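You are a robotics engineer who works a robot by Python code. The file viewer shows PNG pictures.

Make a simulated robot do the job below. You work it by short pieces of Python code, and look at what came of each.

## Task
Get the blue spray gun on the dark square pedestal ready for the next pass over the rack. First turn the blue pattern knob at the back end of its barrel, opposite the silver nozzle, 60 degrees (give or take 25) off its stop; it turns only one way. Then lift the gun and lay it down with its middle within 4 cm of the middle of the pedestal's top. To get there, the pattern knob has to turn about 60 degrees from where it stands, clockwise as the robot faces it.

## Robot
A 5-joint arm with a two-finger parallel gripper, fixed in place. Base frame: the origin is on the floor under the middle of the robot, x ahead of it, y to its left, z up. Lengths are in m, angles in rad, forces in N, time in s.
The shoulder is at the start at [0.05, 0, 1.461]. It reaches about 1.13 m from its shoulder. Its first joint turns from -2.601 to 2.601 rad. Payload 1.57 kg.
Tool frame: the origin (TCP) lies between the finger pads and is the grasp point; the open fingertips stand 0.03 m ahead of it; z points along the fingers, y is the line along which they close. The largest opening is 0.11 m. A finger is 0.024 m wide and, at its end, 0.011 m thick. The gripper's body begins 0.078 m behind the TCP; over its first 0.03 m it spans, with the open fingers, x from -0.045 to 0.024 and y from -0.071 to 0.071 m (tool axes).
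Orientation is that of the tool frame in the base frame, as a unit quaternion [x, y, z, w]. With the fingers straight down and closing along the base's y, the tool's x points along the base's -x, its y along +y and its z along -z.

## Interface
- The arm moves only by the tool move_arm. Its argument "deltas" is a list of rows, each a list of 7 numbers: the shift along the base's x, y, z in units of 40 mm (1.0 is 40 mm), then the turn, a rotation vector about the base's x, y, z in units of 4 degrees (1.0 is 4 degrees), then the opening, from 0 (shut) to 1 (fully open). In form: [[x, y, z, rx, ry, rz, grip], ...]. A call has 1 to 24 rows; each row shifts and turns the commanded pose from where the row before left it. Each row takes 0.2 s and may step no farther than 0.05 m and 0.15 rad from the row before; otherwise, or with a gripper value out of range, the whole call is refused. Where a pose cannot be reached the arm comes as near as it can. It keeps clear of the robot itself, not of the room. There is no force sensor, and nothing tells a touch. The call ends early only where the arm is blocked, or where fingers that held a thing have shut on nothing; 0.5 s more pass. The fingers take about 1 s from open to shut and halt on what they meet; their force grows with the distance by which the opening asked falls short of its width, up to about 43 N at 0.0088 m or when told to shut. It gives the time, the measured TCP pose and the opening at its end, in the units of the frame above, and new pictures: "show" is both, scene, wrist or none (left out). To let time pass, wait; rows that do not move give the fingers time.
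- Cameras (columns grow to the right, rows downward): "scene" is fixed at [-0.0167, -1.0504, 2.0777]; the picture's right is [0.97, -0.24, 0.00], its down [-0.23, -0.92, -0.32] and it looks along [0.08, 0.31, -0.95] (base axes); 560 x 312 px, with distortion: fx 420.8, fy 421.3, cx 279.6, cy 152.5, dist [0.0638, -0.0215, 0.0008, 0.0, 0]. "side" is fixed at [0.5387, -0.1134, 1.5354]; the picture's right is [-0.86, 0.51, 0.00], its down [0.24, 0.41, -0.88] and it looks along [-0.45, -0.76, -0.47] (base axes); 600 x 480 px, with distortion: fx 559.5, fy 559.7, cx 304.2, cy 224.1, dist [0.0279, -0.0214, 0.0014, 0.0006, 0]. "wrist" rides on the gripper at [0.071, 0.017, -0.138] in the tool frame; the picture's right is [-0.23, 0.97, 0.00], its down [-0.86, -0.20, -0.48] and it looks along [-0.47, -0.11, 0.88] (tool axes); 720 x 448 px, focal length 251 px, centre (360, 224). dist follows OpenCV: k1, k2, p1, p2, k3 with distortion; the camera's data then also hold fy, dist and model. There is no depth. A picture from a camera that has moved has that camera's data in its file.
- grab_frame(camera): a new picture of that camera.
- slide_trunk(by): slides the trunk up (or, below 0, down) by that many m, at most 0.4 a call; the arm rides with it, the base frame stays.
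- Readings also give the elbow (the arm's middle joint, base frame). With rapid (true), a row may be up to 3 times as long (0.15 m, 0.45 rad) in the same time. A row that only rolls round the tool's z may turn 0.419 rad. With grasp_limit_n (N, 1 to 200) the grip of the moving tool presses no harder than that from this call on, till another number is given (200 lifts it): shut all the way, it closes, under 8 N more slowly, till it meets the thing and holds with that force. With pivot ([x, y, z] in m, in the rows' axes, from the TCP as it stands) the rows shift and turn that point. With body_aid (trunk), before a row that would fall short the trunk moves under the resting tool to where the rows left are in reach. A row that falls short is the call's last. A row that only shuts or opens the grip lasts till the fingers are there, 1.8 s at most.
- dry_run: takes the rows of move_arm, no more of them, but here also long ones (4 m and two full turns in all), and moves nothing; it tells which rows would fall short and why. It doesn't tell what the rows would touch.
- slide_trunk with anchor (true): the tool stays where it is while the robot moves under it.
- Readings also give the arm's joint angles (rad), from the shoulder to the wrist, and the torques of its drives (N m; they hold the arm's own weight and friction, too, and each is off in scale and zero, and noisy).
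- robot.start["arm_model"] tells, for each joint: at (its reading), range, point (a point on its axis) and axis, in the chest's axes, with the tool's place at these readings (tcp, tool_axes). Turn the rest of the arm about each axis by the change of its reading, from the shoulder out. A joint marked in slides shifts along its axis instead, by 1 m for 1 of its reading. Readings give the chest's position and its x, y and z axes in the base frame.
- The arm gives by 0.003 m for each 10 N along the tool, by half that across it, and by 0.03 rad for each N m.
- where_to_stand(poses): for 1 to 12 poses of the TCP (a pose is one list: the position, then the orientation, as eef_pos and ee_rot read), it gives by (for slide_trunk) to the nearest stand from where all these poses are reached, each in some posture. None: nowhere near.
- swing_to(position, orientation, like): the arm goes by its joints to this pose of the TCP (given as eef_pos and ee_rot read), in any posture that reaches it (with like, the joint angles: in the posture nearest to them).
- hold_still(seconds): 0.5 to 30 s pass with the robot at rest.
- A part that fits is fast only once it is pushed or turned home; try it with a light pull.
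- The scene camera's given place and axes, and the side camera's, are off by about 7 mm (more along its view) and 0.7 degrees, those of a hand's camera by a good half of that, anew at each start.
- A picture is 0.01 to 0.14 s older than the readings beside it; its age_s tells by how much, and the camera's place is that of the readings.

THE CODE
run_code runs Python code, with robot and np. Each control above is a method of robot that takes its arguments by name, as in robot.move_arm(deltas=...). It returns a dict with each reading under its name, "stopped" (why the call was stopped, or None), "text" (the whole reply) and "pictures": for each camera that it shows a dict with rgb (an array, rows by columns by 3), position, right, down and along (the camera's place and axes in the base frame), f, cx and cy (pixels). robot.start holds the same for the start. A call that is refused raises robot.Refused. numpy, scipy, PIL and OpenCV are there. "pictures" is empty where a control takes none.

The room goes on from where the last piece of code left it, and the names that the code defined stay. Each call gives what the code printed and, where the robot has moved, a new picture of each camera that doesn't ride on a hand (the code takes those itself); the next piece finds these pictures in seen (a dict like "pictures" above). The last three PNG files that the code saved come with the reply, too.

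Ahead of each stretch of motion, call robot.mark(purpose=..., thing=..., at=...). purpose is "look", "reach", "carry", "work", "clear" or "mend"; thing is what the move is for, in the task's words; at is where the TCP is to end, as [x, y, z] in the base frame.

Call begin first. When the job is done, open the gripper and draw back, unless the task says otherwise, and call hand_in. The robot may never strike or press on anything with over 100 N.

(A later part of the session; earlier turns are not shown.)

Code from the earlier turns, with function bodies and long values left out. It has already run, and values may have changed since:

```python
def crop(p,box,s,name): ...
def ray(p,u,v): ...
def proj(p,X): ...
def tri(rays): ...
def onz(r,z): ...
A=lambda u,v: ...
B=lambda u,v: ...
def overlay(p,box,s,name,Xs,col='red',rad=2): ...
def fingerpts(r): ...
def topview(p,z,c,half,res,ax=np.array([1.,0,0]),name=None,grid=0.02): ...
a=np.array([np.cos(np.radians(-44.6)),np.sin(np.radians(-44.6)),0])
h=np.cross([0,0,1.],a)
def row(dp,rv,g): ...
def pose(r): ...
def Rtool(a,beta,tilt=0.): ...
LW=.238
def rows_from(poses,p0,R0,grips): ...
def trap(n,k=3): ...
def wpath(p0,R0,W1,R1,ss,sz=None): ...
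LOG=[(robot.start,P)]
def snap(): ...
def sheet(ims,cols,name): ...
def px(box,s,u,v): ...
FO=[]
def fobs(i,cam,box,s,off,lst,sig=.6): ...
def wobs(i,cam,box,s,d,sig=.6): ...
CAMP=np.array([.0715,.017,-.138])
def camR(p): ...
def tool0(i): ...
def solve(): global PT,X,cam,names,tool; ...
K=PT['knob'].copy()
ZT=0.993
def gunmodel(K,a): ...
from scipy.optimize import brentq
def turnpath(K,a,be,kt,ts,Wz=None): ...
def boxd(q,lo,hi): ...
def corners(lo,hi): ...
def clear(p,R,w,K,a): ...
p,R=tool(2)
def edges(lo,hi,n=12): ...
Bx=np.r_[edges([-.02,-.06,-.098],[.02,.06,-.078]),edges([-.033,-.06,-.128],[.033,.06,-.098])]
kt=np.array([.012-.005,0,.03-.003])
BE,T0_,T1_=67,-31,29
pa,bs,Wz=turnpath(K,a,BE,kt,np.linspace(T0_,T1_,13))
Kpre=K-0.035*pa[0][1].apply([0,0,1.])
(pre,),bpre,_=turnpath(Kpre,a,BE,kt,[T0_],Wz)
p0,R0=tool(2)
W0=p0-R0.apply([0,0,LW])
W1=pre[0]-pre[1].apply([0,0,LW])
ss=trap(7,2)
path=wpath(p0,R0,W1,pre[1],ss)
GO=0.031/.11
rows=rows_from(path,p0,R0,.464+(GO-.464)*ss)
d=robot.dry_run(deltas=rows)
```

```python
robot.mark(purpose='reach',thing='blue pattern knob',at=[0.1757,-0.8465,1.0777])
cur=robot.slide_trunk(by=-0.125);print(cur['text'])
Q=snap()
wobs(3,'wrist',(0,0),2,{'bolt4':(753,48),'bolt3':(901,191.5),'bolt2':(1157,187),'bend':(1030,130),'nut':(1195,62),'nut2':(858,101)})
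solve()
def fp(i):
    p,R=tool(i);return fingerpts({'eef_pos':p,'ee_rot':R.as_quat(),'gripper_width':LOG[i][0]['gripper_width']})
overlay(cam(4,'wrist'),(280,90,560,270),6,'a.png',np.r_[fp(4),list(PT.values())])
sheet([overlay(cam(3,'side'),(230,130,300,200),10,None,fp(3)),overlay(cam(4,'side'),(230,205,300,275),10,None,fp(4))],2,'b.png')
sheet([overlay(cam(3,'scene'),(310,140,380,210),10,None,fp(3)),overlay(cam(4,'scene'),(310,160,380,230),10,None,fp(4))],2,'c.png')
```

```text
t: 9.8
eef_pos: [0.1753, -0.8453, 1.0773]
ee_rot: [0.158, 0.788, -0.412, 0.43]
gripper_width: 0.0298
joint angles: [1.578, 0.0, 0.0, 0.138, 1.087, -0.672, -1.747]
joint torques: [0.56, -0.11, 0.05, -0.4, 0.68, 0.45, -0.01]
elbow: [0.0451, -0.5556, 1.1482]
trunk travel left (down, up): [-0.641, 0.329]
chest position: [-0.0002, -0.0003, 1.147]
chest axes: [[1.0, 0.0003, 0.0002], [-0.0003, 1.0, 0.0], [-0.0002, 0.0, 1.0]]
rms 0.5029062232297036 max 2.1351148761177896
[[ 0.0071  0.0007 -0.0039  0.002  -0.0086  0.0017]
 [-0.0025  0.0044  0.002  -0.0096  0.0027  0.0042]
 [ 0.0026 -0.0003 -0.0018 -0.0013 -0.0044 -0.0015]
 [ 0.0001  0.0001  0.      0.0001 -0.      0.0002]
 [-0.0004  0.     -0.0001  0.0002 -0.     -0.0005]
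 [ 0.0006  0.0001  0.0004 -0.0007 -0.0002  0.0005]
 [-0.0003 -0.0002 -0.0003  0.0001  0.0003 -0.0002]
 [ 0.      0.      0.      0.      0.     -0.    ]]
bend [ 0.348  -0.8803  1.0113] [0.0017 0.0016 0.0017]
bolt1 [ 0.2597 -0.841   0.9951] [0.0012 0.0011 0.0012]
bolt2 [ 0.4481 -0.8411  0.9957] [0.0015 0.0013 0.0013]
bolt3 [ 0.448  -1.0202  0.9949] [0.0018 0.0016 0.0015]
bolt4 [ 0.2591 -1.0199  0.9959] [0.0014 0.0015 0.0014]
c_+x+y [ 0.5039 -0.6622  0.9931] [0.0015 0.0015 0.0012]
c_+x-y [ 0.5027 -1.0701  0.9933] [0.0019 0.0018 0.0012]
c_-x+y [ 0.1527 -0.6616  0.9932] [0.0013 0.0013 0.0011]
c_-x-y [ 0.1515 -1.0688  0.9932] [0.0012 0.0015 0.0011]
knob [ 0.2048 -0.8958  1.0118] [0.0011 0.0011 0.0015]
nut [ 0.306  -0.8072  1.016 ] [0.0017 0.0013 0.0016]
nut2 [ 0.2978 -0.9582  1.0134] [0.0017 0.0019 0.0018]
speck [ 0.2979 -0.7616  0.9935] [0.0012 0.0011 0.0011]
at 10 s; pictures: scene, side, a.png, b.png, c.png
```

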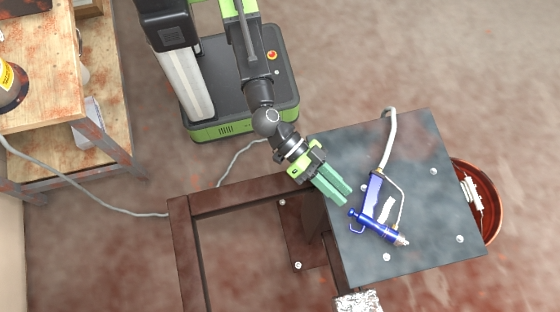

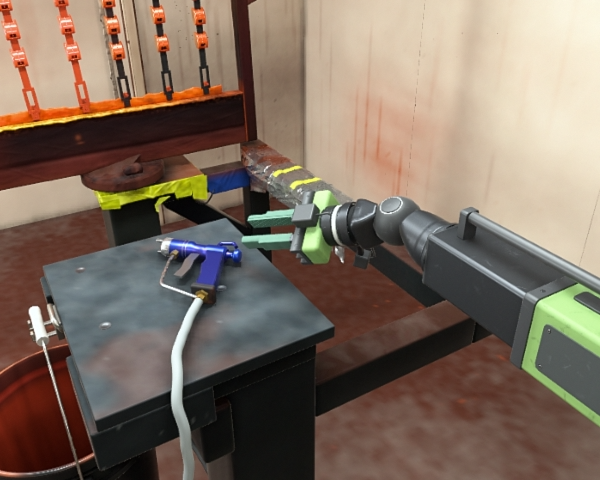

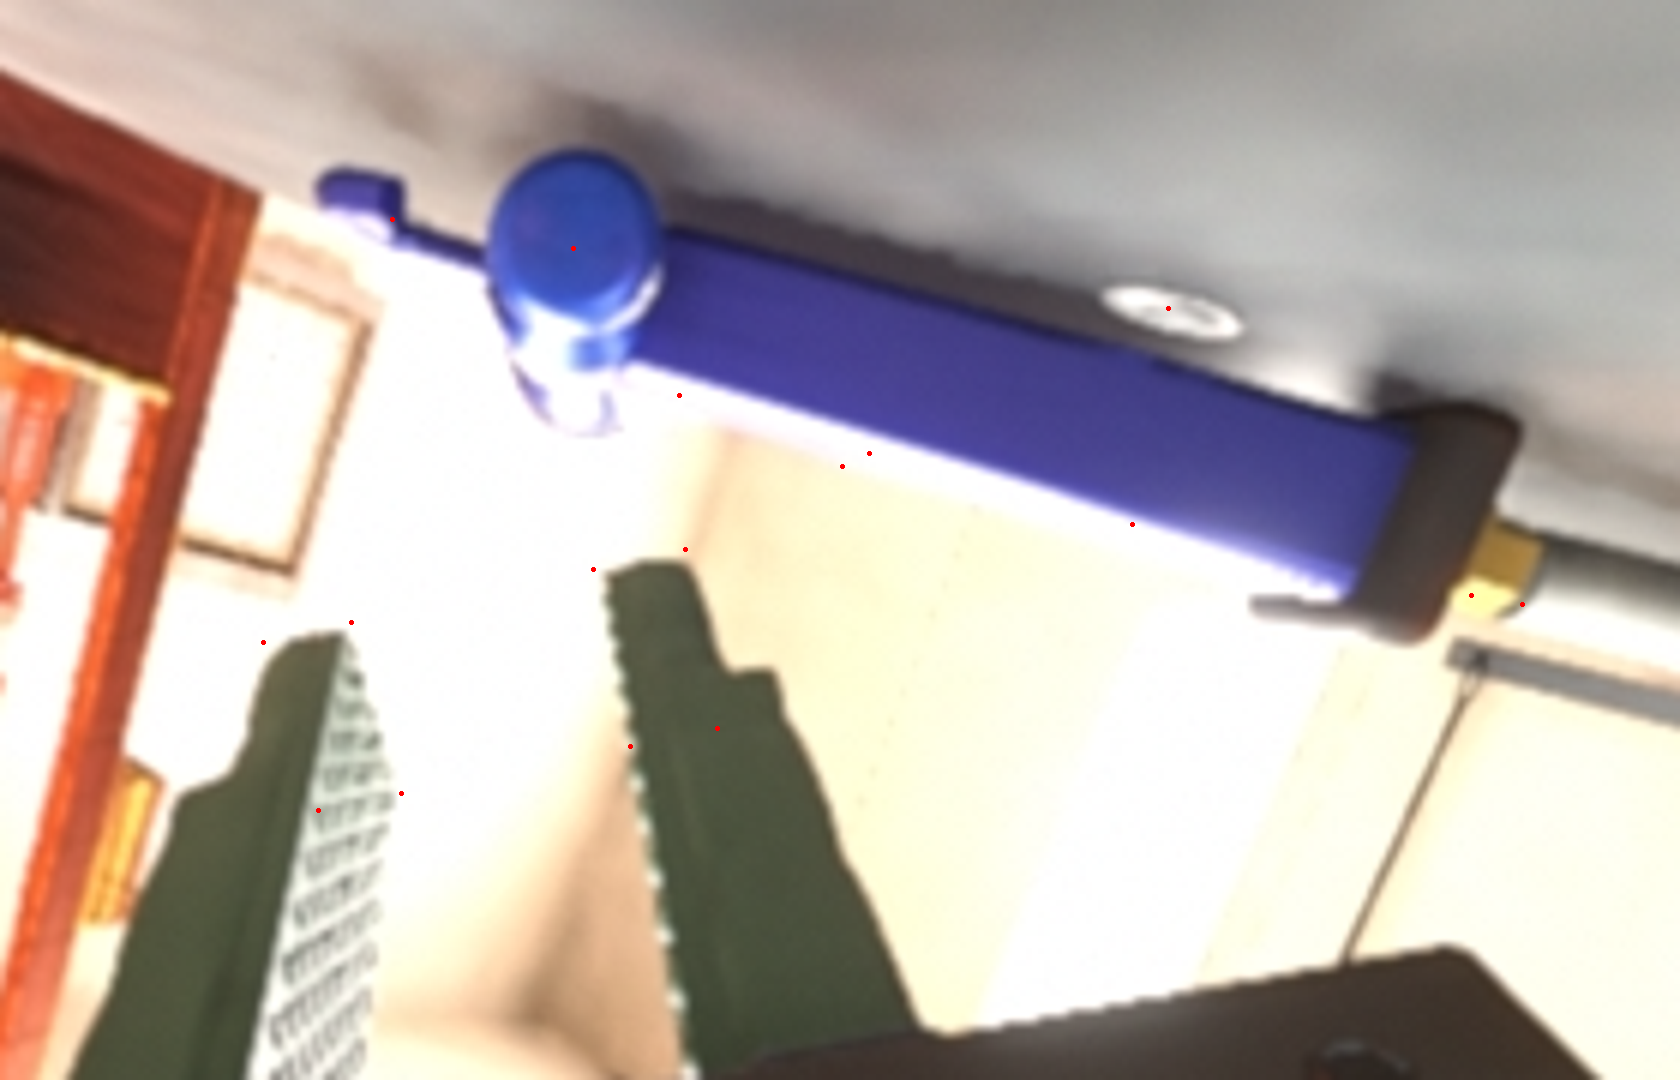

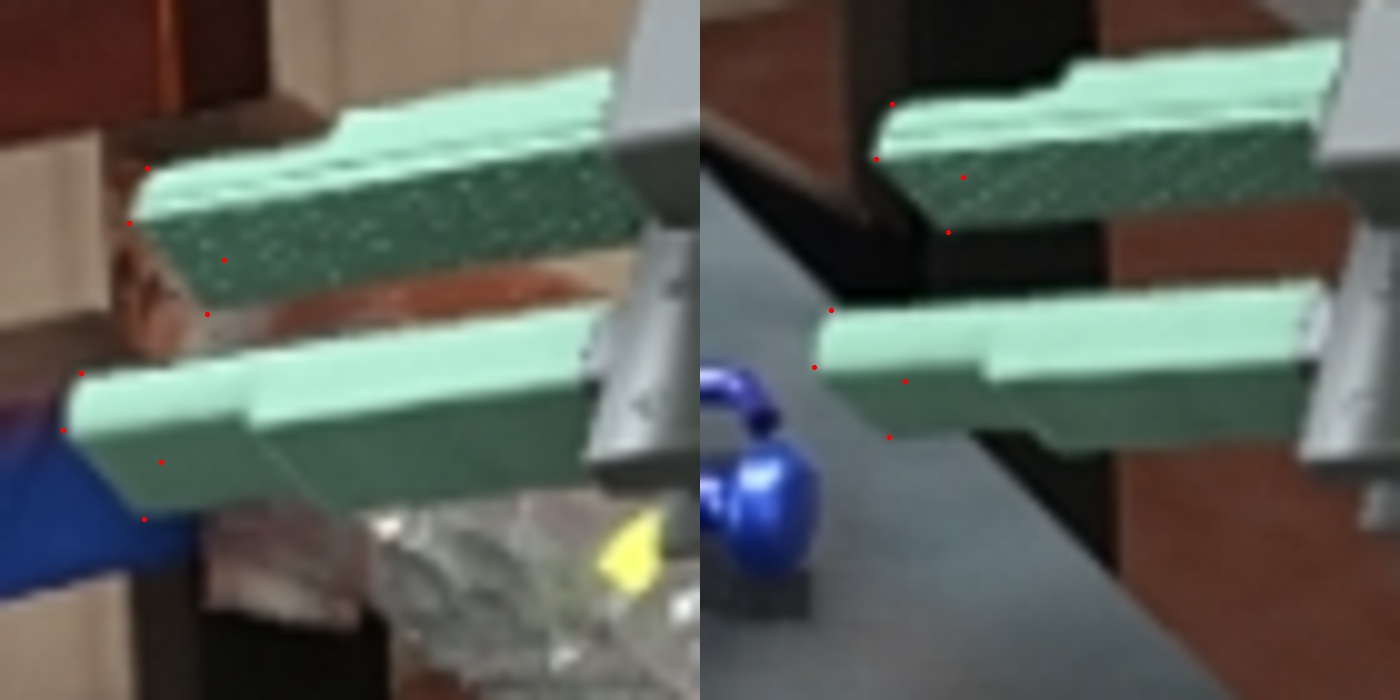

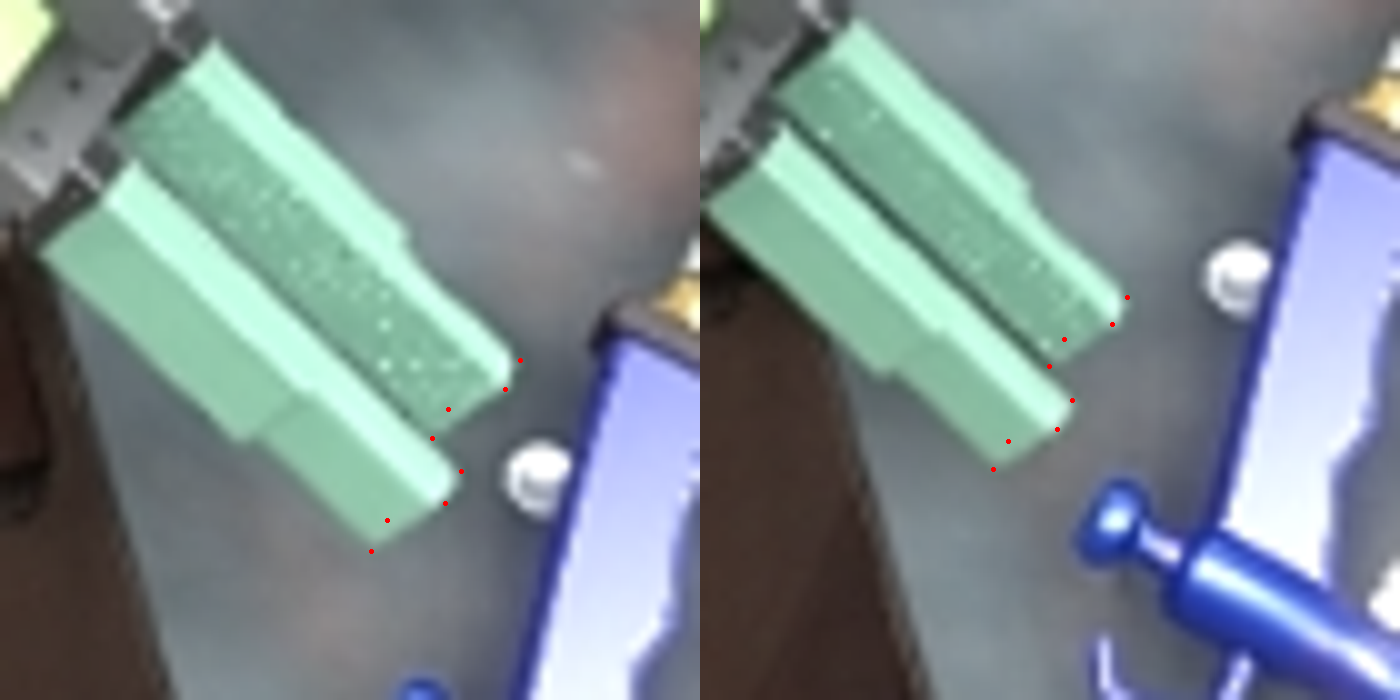

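```python
def fobs2(i,c,box,s,off,lst,sig=.6):
    F=fp(i);uv=proj(cam(i,c),F);p,R=tool(i)
    for (u,v),(u2,v2) in lst:
        k=np.argmin(np.linalg.norm(uv-px(box,s,u-off,v),axis=1))
        FO.append((i,c,R.inv().apply(F[k]-p),px(box,s,u2-off,v2),sig))
fobs2(3,'side',(230,130),10,0,[((129,223),(130,223)),((207,314),(208,313)),((63,430),(64,432)),((144,519),(144,518))])
fobs2(4,'side',(230,205),10,700,[((876,159),(875,160)),((948,232),(947,232)),((814,367),(814,369)),((889,437),(888,438))])
fobs2(3,'scene',(310,140),10,0,[((505,389),(503,387)),((371,551),(370,546)),((445,503),(444,502))])
fobs2(4,'scene',(310,160),10,700,[((1112,324),(1114,324)),((993,469),(996,467)),((1057,429),(1059,430))])
fobs2(4,'wrist',(280,90),6,0,[((351,622),(346,628)),((593,569),(602,572))],1.)
wobs(4,'wrist',(280,90),6,{'knob':(576,241),'bolt1':(1172,312)},.4)
solve()
w=cam(4,'wrist');K=PT['knob'].copy();ZT=PT['speck'][2]
print('diam',178/6/w['f']*((K-w['position'])@w['along']))
hk=tri([ray(w,*px((280,90),6,382,196)),ray(cam(0,'scene'),*px((310,160),10,403,640)),ray(cam(0,'side'),*px((230,205),10,63,417))]);print(hk,(hk[0]-K)@a,(hk[0]-K)@h)
for i in range(5):
    p,R=tool(i);print(p,(p-R.apply([0,0,LW]))[2],LOG[i][0]['chest position'][2])
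```

```text
rms 0.4939353471770369 max 2.2979217602071955
[[ 0.0073  0.0005 -0.004   0.002  -0.0089  0.0017]
 [-0.0028  0.0045  0.0022 -0.0098  0.0025  0.0041]
 [ 0.0026 -0.0004 -0.0016 -0.0015 -0.0039 -0.0017]
 [ 0.0001  0.      0.      0.0001 -0.      0.0002]
 [-0.0004 -0.     -0.0001  0.0003 -0.0001 -0.0005]
 [ 0.0006  0.0001  0.0004 -0.0006 -0.0003  0.0006]
 [-0.0004  0.     -0.0002  0.0001  0.0004 -0.0003]
 [ 0.0001 -0.0002 -0.0001 -0.0002  0.0002 -0.0001]]
bend [ 0.348  -0.8803  1.0112] [0.0015 0.0015 0.0016]
bolt1 [ 0.2596 -0.8408  0.9953] [0.0009 0.0008 0.0008]
bolt2 [ 0.448  -0.8411  0.9956] [0.0012 0.0011 0.0011]
bolt3 [ 0.448  -1.0202  0.9948] [0.0015 0.0014 0.0013]
bolt4 [ 0.2591 -1.0199  0.9959] [0.0012 0.0013 0.0013]
c_+x+y [ 0.5038 -0.6621  0.9931] [0.0012 0.0013 0.001 ]
c_+x-y [ 0.5027 -1.0701  0.9932] [0.0015 0.0016 0.001 ]
c_-x+y [ 0.1526 -0.6616  0.9931] [0.0011 0.0013 0.001 ]
c_-x-y [ 0.1515 -1.0688  0.9931] [0.001  0.0014 0.001 ]
knob [ 0.2047 -0.8961  1.0108] [0.0008 0.0009 0.0007]
nut [ 0.3059 -0.8071  1.0159] [0.0016 0.0012 0.0015]
nut2 [ 0.2978 -0.9582  1.0134] [0.0015 0.0017 0.0017]
speck [ 0.2978 -0.7617  0.9934] [0.001  0.0009 0.0009]
diam 0.024079577692787783
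(array([ 0.1928, -0.9241,  1.0115]), [0.001, 0.0009, 0.0002]) 0.011235976177019288 -0.028357991631929043
[-0.3612 -0.7313  1.2223] 1.4602962904537213 1.4622
[ 0.0809 -0.8574  1.2877] 1.4597674376550647 1.4594
[ 0.0812 -0.8577  1.1   ] 1.2719035958306122 1.2715
[ 0.1758 -0.8448  1.2017] 1.2712271936264041 1.2716
[ 0.1749 -0.8451  1.0772] 1.1463747674123383 1.147
at 10 s; pictures: none, as the robot has not moved
```

```python
ZT=0.9932
BE,T0_,T1_=67,-29.5,29.5
kt=np.array([.012-.0045,0.0003,.03-.0035])
pa,bs,Wz=turnpath(K+[0,0,.0005],a,BE,kt,np.linspace(T0_,T1_,13))
print(Wz,bs,1000*np.min([clear(p,R,.023,K,a) for p,R in pa],0),1000*clear(*pa[0],.030,K,a),1000*clear(*pa[-1],.028,K,a))
p,R=tool(4);dz=Wz-(p-R.apply([0,0,LW]))[2]
c=clear(p+[0,0,dz],R,.03,K,a);print(dz,c*1000)
if c.min()>.007:
    robot.mark(purpose='reach',thing='blue pattern knob',at=[float(x) for x in p+[0,0,dz]])
    cur=robot.slide_trunk(by=float(dz));print(cur['text'])
    Q=snap();solve()
    overlay(cam(5,'wrist'),(280,120,560,280),6,'a.png',np.r_[fp(5),[PT['knob'],PT['bolt1']]])
    sheet([overlay(cam(5,'side'),(215,220,285,290),10,None,fp(5)),overlay(cam(5,'scene'),(310,170,380,240),10,None,fp(5))],2,'b.png')
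```

```text
1.1074376955556686 [67.     68.1154 68.9619 69.5824 70.0058 70.2505 70.3271 70.2385 69.9815
 69.5455 68.9116 68.0506 66.9191] [ 2.1068 -0.4112  5.7743  5.4662 42.5384] [ 0.6806 10.291   5.344   5.6356 42.5834] [ 0.8757 -1.1552 12.152   5.4662 51.3485]
-0.038937071856669725 [13.3628 47.6228 38.1951 11.9662 66.0731]
t: 10.9
eef_pos: [0.1755, -0.846, 1.0371]
ee_rot: [0.157, 0.787, -0.413, 0.43]
gripper_width: 0.0298
joint angles: [1.576, 0.0, 0.0, 0.138, 1.089, -0.672, -1.749]
joint torques: [0.18, -0.11, 0.06, 0.0, 0.6, 0.4, 0.06]
elbow: [0.048, -0.5618, 1.1048]
trunk travel left (down, up): [-0.602, 0.368]
chest position: [-0.0003, -0.0001, 1.1059]
chest axes: [[1.0, 0.0002, 0.0002], [-0.0002, 1.0, 0.0], [-0.0002, 0.0, 1.0]]
rms 0.48822491988623146 max 2.2979217462518164
[[ 0.0073  0.0005 -0.004   0.002  -0.0089  0.0017]
 [-0.0028  0.0045  0.0022 -0.0098  0.0025  0.0041]
 [ 0.0026 -0.0004 -0.0016 -0.0015 -0.0039 -0.0017]
 [ 0.0001  0.      0.      0.0001 -0.      0.0002]
 [-0.0004 -0.     -0.0001  0.0003 -0.0001 -0.0005]
 [ 0.0006  0.0001  0.0004 -0.0006 -0.0003  0.0006]
 [-0.0004  0.     -0.0002  0.0001  0.0004 -0.0003]
 [ 0.0001 -0.0002 -0.0001 -0.0002  0.0002 -0.0001]
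 [ 0.     -0.      0.     -0.      0.      0.    ]]
bend [ 0.348  -0.8803  1.0112] [0.0015 0.0015 0.0016]
bolt1 [ 0.2596 -0.8408  0.9953] [0.0009 0.0008 0.0008]
bolt2 [ 0.448  -0.8411  0.9956] [0.0012 0.0011 0.0011]
bolt3 [ 0.448  -1.0202  0.9948] [0.0015 0.0014 0.0013]
bolt4 [ 0.2591 -1.0199  0.9959] [0.0012 0.0013 0.0013]
c_+x+y [ 0.5038 -0.6621  0.9931] [0.0012 0.0013 0.001 ]
c_+x-y [ 0.5027 -1.0701  0.9932] [0.0015 0.0016 0.001 ]
c_-x+y [ 0.1526 -0.6616  0.9931] [0.0011 0.0013 0.001 ]
c_-x-y [ 0.1515 -1.0688  0.9931] [0.001  0.0014 0.001 ]
knob [ 0.2047 -0.8961  1.0108] [0.0008 0.0009 0.0007]
nut [ 0.3059 -0.8071  1.0159] [0.0016 0.0012 0.0015]
nut2 [ 0.2978 -0.9582  1.0134] [0.0015 0.0017 0.0017]
speck [ 0.2978 -0.7617  0.9934] [0.001  0.0009 0.0009]
at 11 s; pictures: scene, side, a.png, b.png
```

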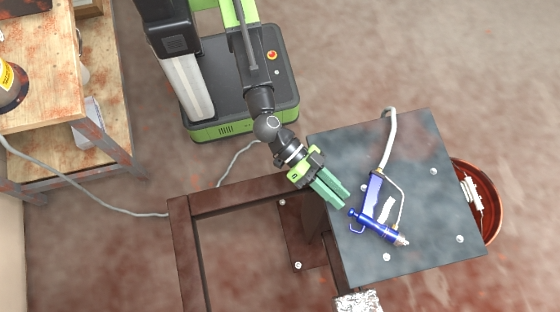

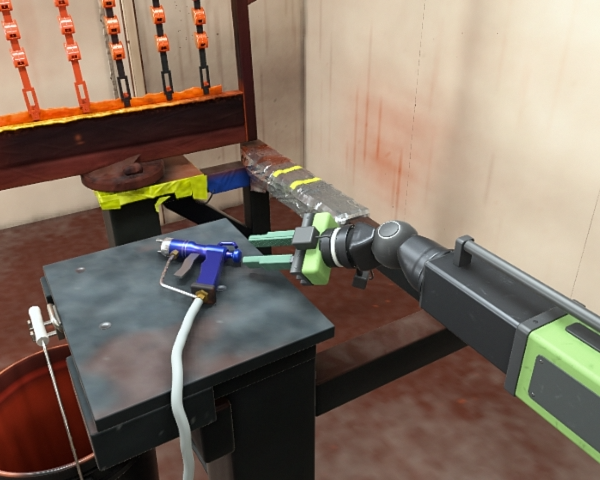

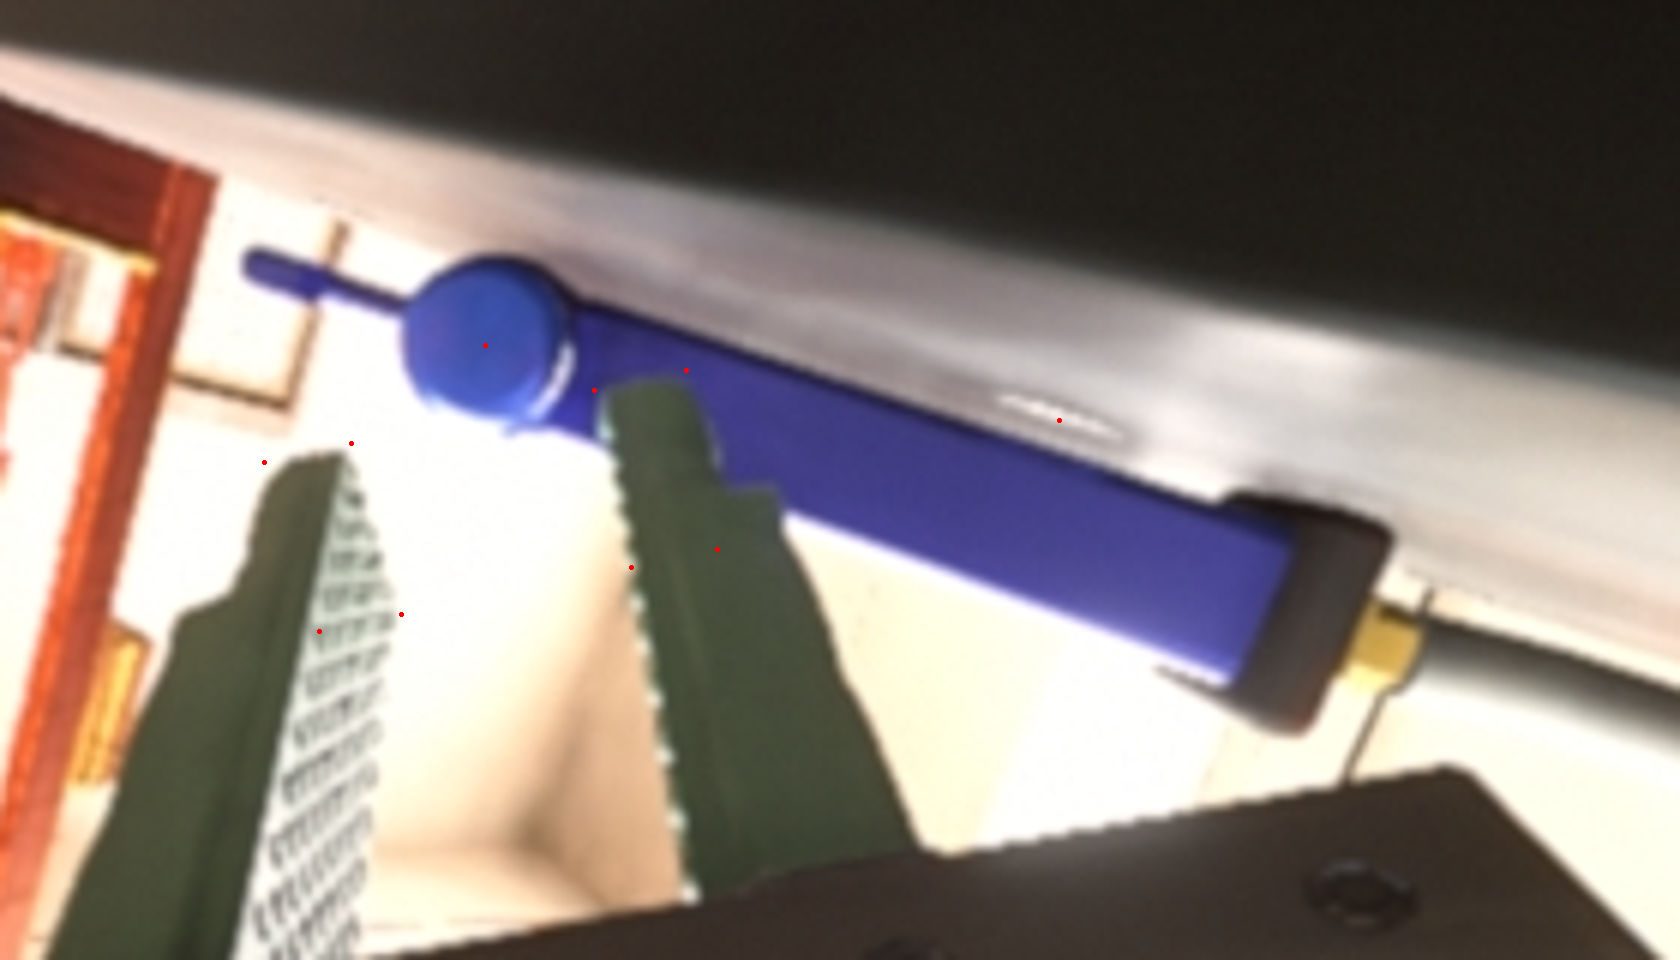

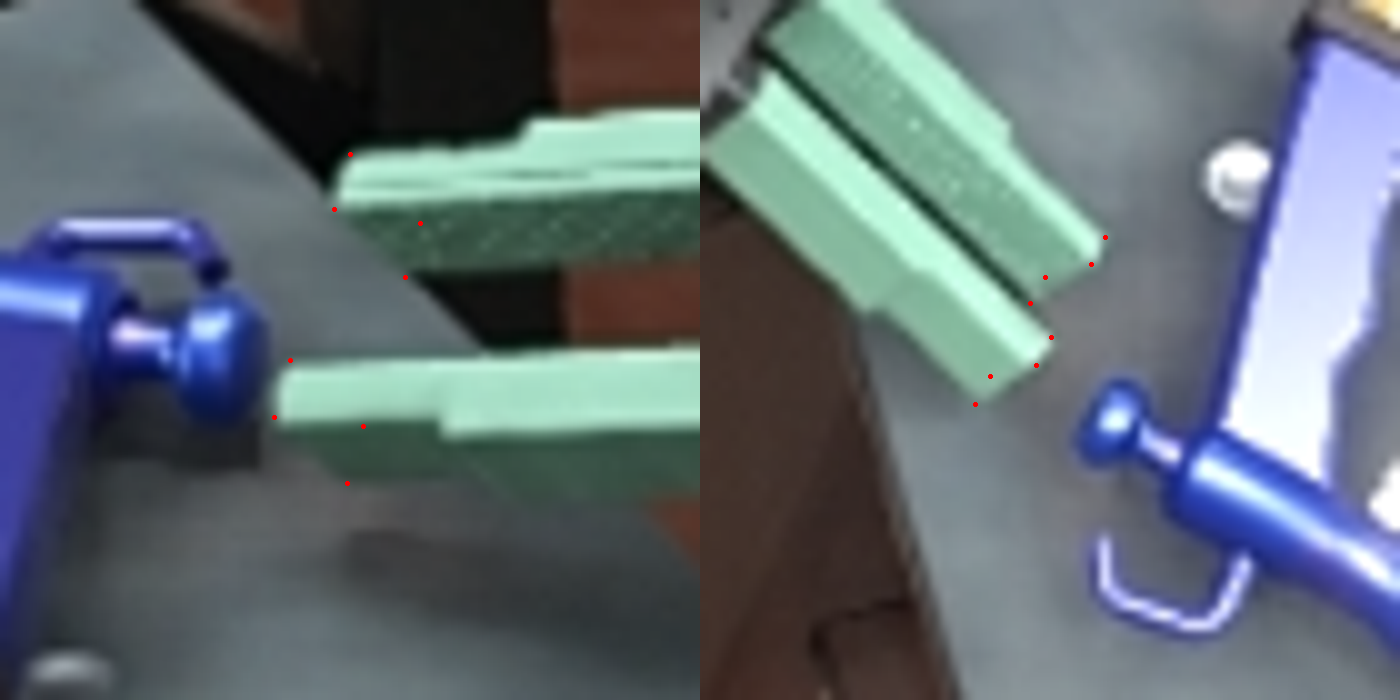

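```python
import io,contextlib
def qsolve():
    with contextlib.redirect_stdout(io.StringIO()): solve()
wobs(5,'wrist',(280,120),6,{'knob':(490,340),'bolt1':(1063,417)},.4)
fobs2(5,'side',(215,220),10,0,[((334,209),(332,208)),((405,277),(404,275)),((274,417),(273,420)),((347,483),(346,484))])
fobs2(5,'scene',(310,170),10,700,[((1091,264),(1094,263)),((975,404),(977,402)),((1036,365),(1039,365))])
qsolve();K=PT['knob'].copy()
p0,R0=tool(5);Wz=(p0-R0.apply([0,0,LW]))[2];print(K,p0,Wz,R0.inv().apply(K-p0))
Kc=K+[0,0,.0005];Know=p0+R0.apply(kt)
path=[]
for s in [.15,.4,.65,.85,.96,1.]:
    (q,),b,_=turnpath(Know+(Kc-Know)*s,a,BE,kt,[-31+(T0_+31)*s],Wz);path.append(q)
print(b,1000*clear(*path[-1],.03,K,a))
rows=rows_from(path,p0,R0,[GO]*6)
pa,bs,_=turnpath(Kc,a,BE,kt,T0_+(T1_-T0_)*trap(14,2),Wz)
d=robot.dry_run(deltas=rows+rows_from(pa,*path[-1],[GO]*14));print(d['text'])
if d['text'].startswith('every'):
    robot.mark(purpose='reach',thing='blue pattern knob',at=[float(x) for x in path[-1][0]])
    cur=robot.move_arm(deltas=rows);print(cur['text']);print(path[-1][0],path[-1][1].as_quat())
    CMD=path[-1]
    Q=snap();qsolve();i=len(LOG)-1;p,R=tool(i);print(R.inv().apply(K-p))
    overlay(cam(i,'wrist'),(300,140,440,240),10,'a.png',np.r_[fp(i),[PT['knob'],p+R.apply(kt)]])
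    sheet([overlay(cam(i,'side'),(210,220,280,290),10,None,fp(i)),overlay(cam(i,'scene'),(315,180,385,250),10,None,fp(i))],2,'b.png')
```

```text
[ 0.205  -0.8961  1.0104] [ 0.1751 -0.8459  1.0378] 1.106597862822768 [0.0101 0.0015 0.0637]
[67.121] [ 0.2858 10.2843  5.3729  5.0494 42.3572]
every row is in reach
t: 12.4
eef_pos: [0.1958, -0.8733, 1.0268]
ee_rot: [0.175, 0.799, -0.398, 0.415]
gripper_width: 0.0298
joint angles: [1.539, 0.0, 0.0, 0.168, 0.974, -0.646, -1.623]
joint torques: [-0.6, -0.11, 0.06, 4.19, -0.09, 0.22, -0.04]
elbow: [0.0663, -0.5876, 1.1068]
joints allow a turn about the tool's z of: [4.538, -1.396]
trunk travel left (down, up): [-0.602, 0.368]
chest position: [-0.0001, 0.0015, 1.1056]
chest axes: [[1.0, 0.0002, 0.0005], [-0.0002, 1.0, -0.0008], [-0.0005, 0.0008, 1.0]]
[ 0.1954 -0.8752  1.0261] [ 0.1756  0.799  -0.3992  0.4141]
[ 0.0089 -0.0006  0.0291]
at 12 s; pictures: scene, side, a.png, b.png
```

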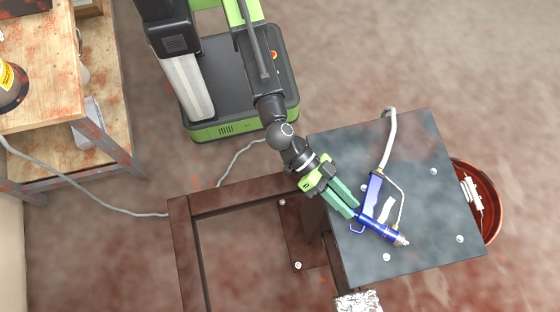

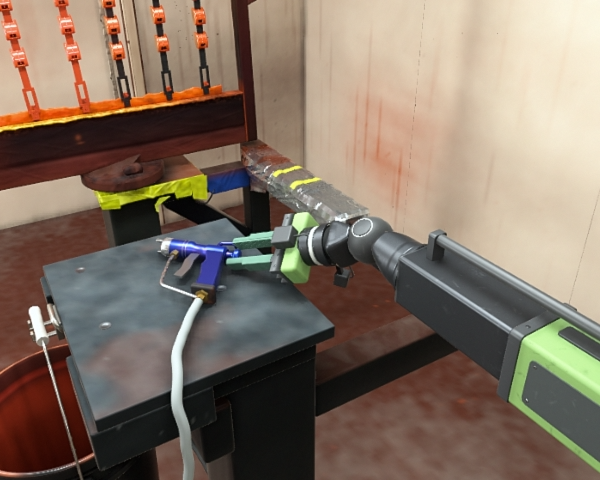

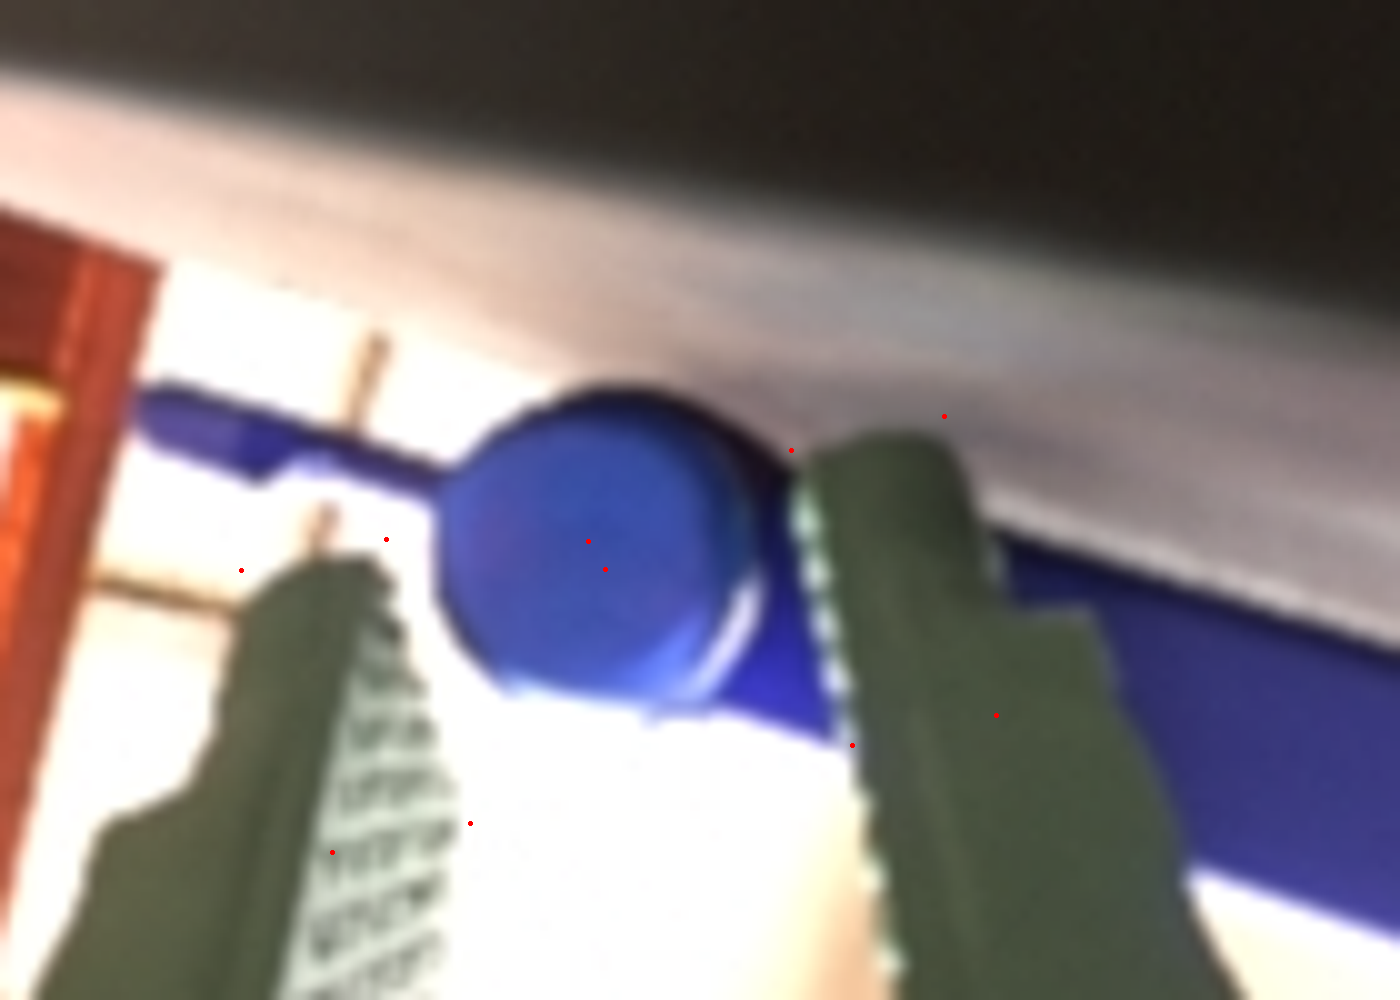

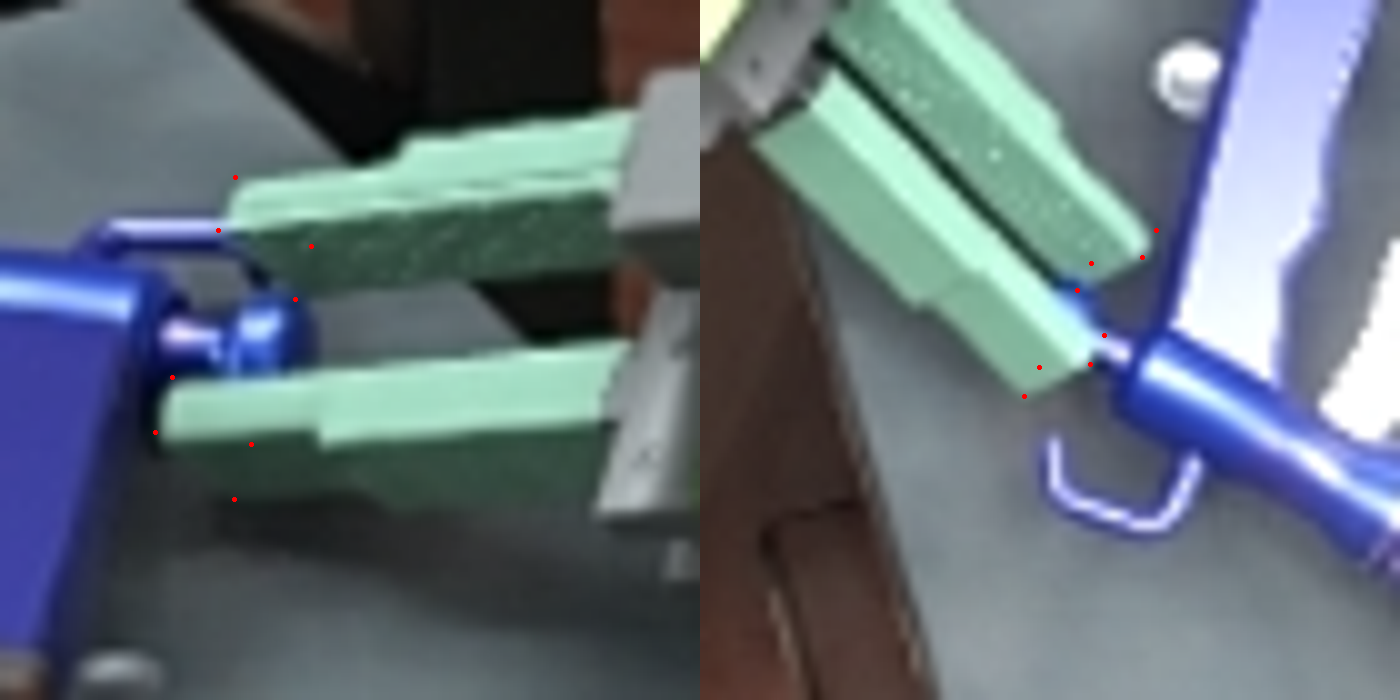

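```python
robot.mark(purpose='reach',thing='blue pattern knob',at=[float(x) for x in CMD[0]])
cur=robot.move_arm(deltas=[[0,0,0,0,0,0,0.0272/.11]],grasp_limit_n=18);print(cur['text'])
def look():
    global Q,i,p,R
    Q=snap();qsolve();i=len(LOG)-1;p,R=tool(i);print('knob in tool',R.inv().apply(K-p))
    overlay(cam(i,'wrist'),(300,140,440,240),10,'a.png',np.r_[fp(i),[K,p+R.apply(kt)]])
    sheet([overlay(cam(i,'side'),(210,220,280,290),10,None,fp(i)),overlay(cam(i,'scene'),(315,180,385,250),10,None,fp(i))],2,'b.png')
look()
```

```text
t: 12.9
eef_pos: [0.1961, -0.8731, 1.0257]
ee_rot: [0.175, 0.799, -0.397, 0.416]
gripper_width: 0.0269
joint angles: [1.539, 0.0, 0.0, 0.169, 0.974, -0.649, -1.621]
joint torques: [-0.53, -0.1, 0.05, 3.11, 0.31, 0.48, -0.03]
elbow: [0.0679, -0.5891, 1.1046]
joints allow a turn about the tool's z of: [4.538, -1.396]
trunk travel left (down, up): [-0.602, 0.368]
chest position: [0.0001, 0.0012, 1.1054]
chest axes: [[1.0, 0.0002, 0.0004], [-0.0002, 1.0, -0.0005], [-0.0004, 0.0005, 1.0]]
knob in tool [ 0.0079 -0.0008  0.0287]
at 13 s; pictures: scene, side, a.png, b.png
```

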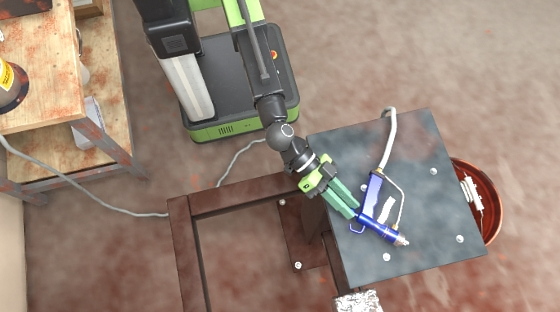

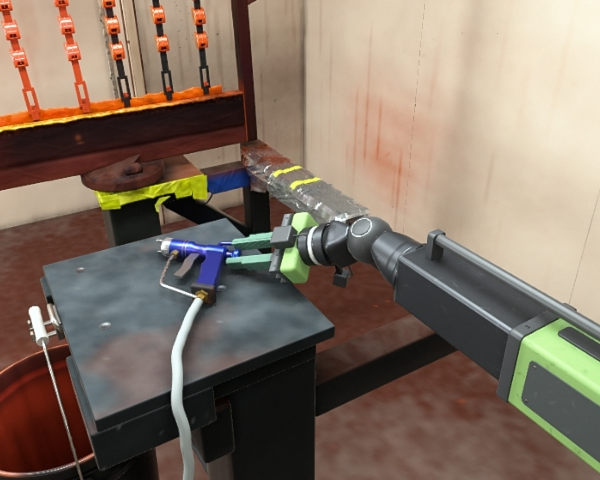

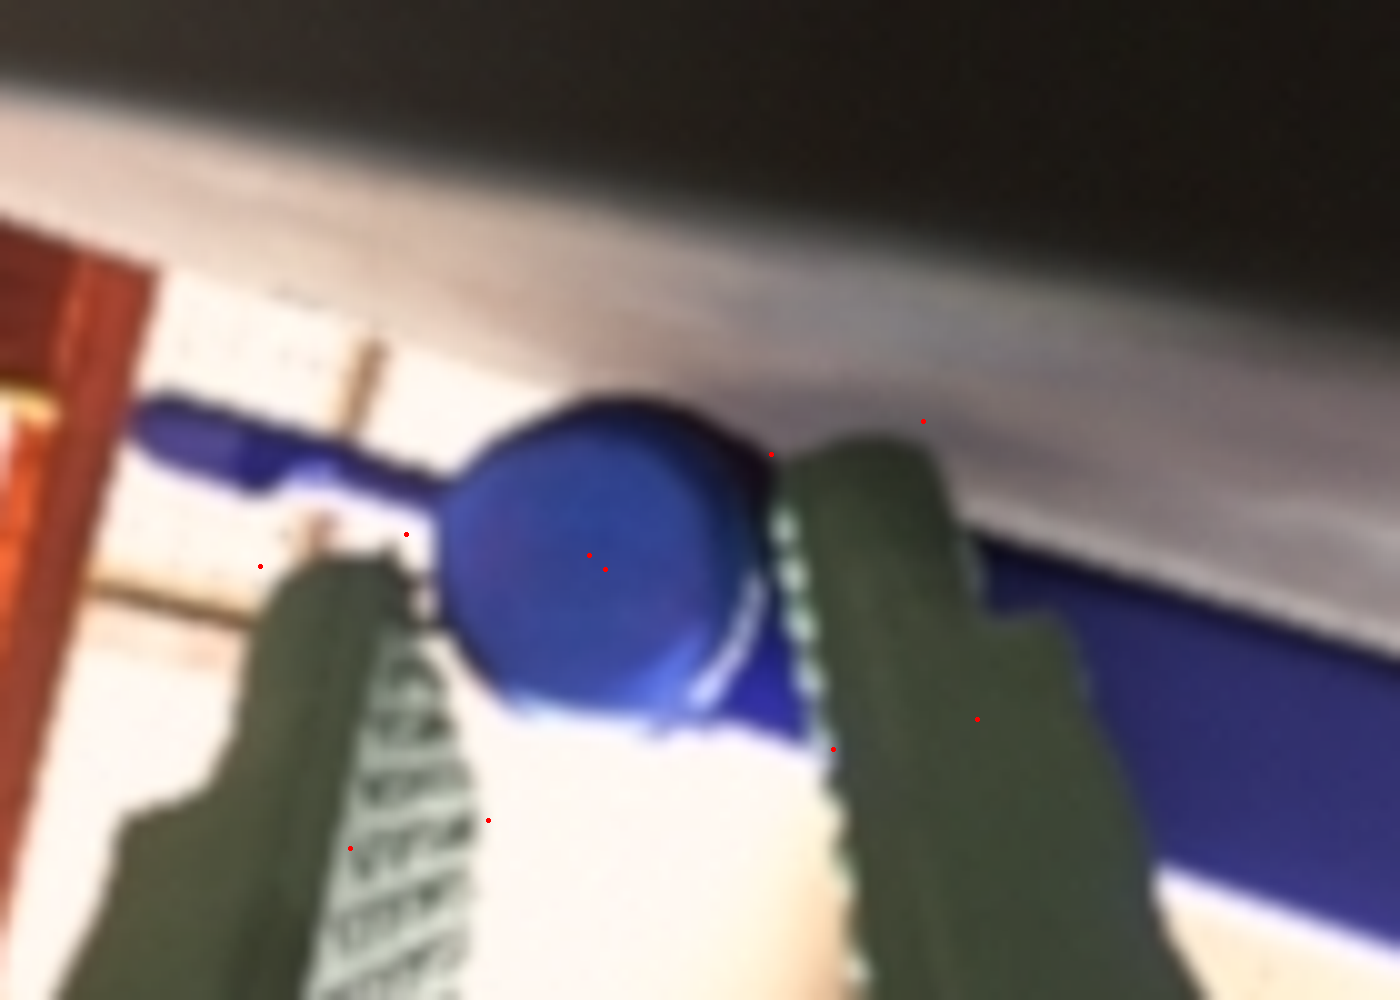

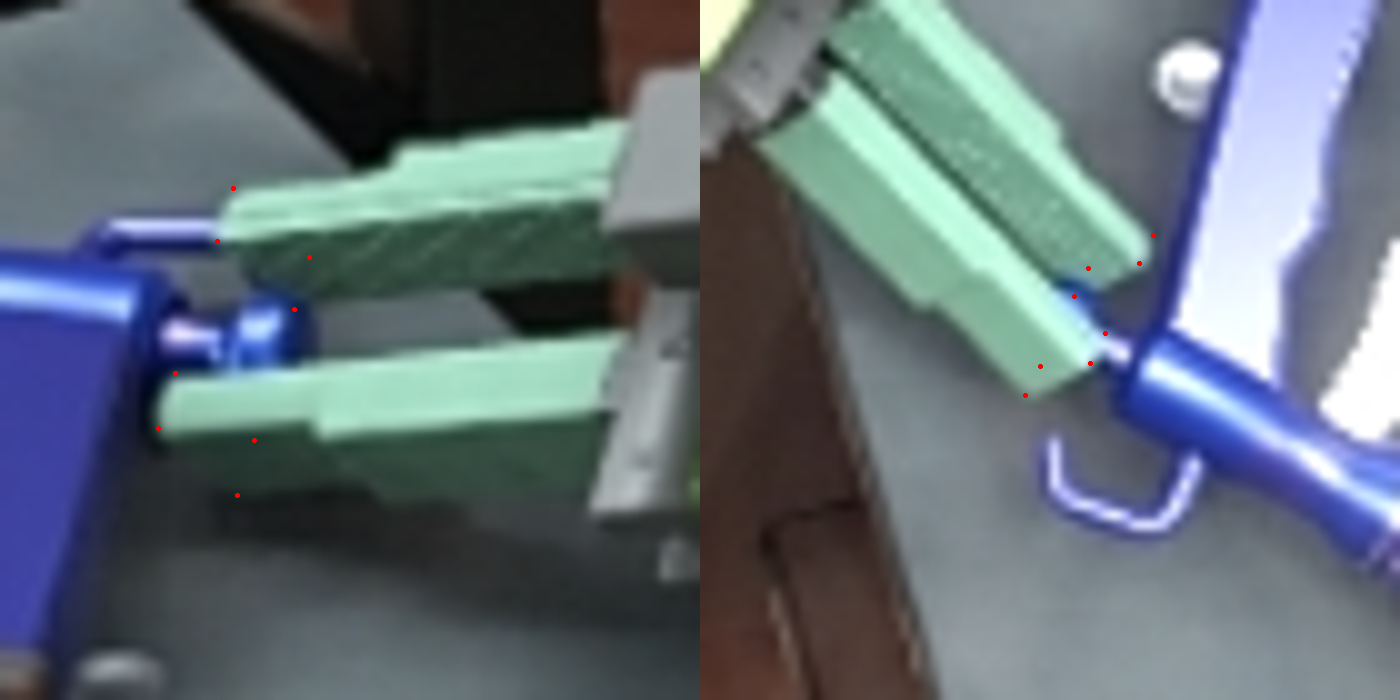

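```python
Kc2=Kc+[0,0,.001]+.0005*a
(q,),b,_=turnpath(Kc2,a,BE,kt,[T0_],Wz)
rows=rows_from([q,q,q],*CMD,[0.0272/.11,0.0272/.11,0])
robot.mark(purpose='reach',thing='blue pattern knob',at=[float(x) for x in q[0]])
cur=robot.move_arm(deltas=rows,grasp_limit_n=18);print(cur['text']);CMD=q;print(q[0])
look()
```

```text
t: 14.3
eef_pos: [0.1959, -0.8764, 1.0264]
ee_rot: [0.175, 0.798, -0.4, 0.416]
gripper_width: 0.023
joint angles: [1.539, 0.0, 0.0, 0.169, 0.979, -0.646, -1.627]
joint torques: [0.95, -0.11, 0.07, 0.53, 0.86, 0.95, 0.01]
elbow: [0.0679, -0.5891, 1.1046]
joints allow a turn about the tool's z of: [4.538, -1.222]
trunk travel left (down, up): [-0.602, 0.368]
chest position: [0.0003, 0.0003, 1.1062]
chest axes: [[1.0, 0.0002, 0.0001], [-0.0002, 1.0, 0.0001], [-0.0001, -0.0001, 1.0]]
[ 0.1957 -0.8755  1.027 ]
knob in tool [0.0085 0.0006 0.0258]
at 14 s; pictures: scene, side, a.png, b.png
```

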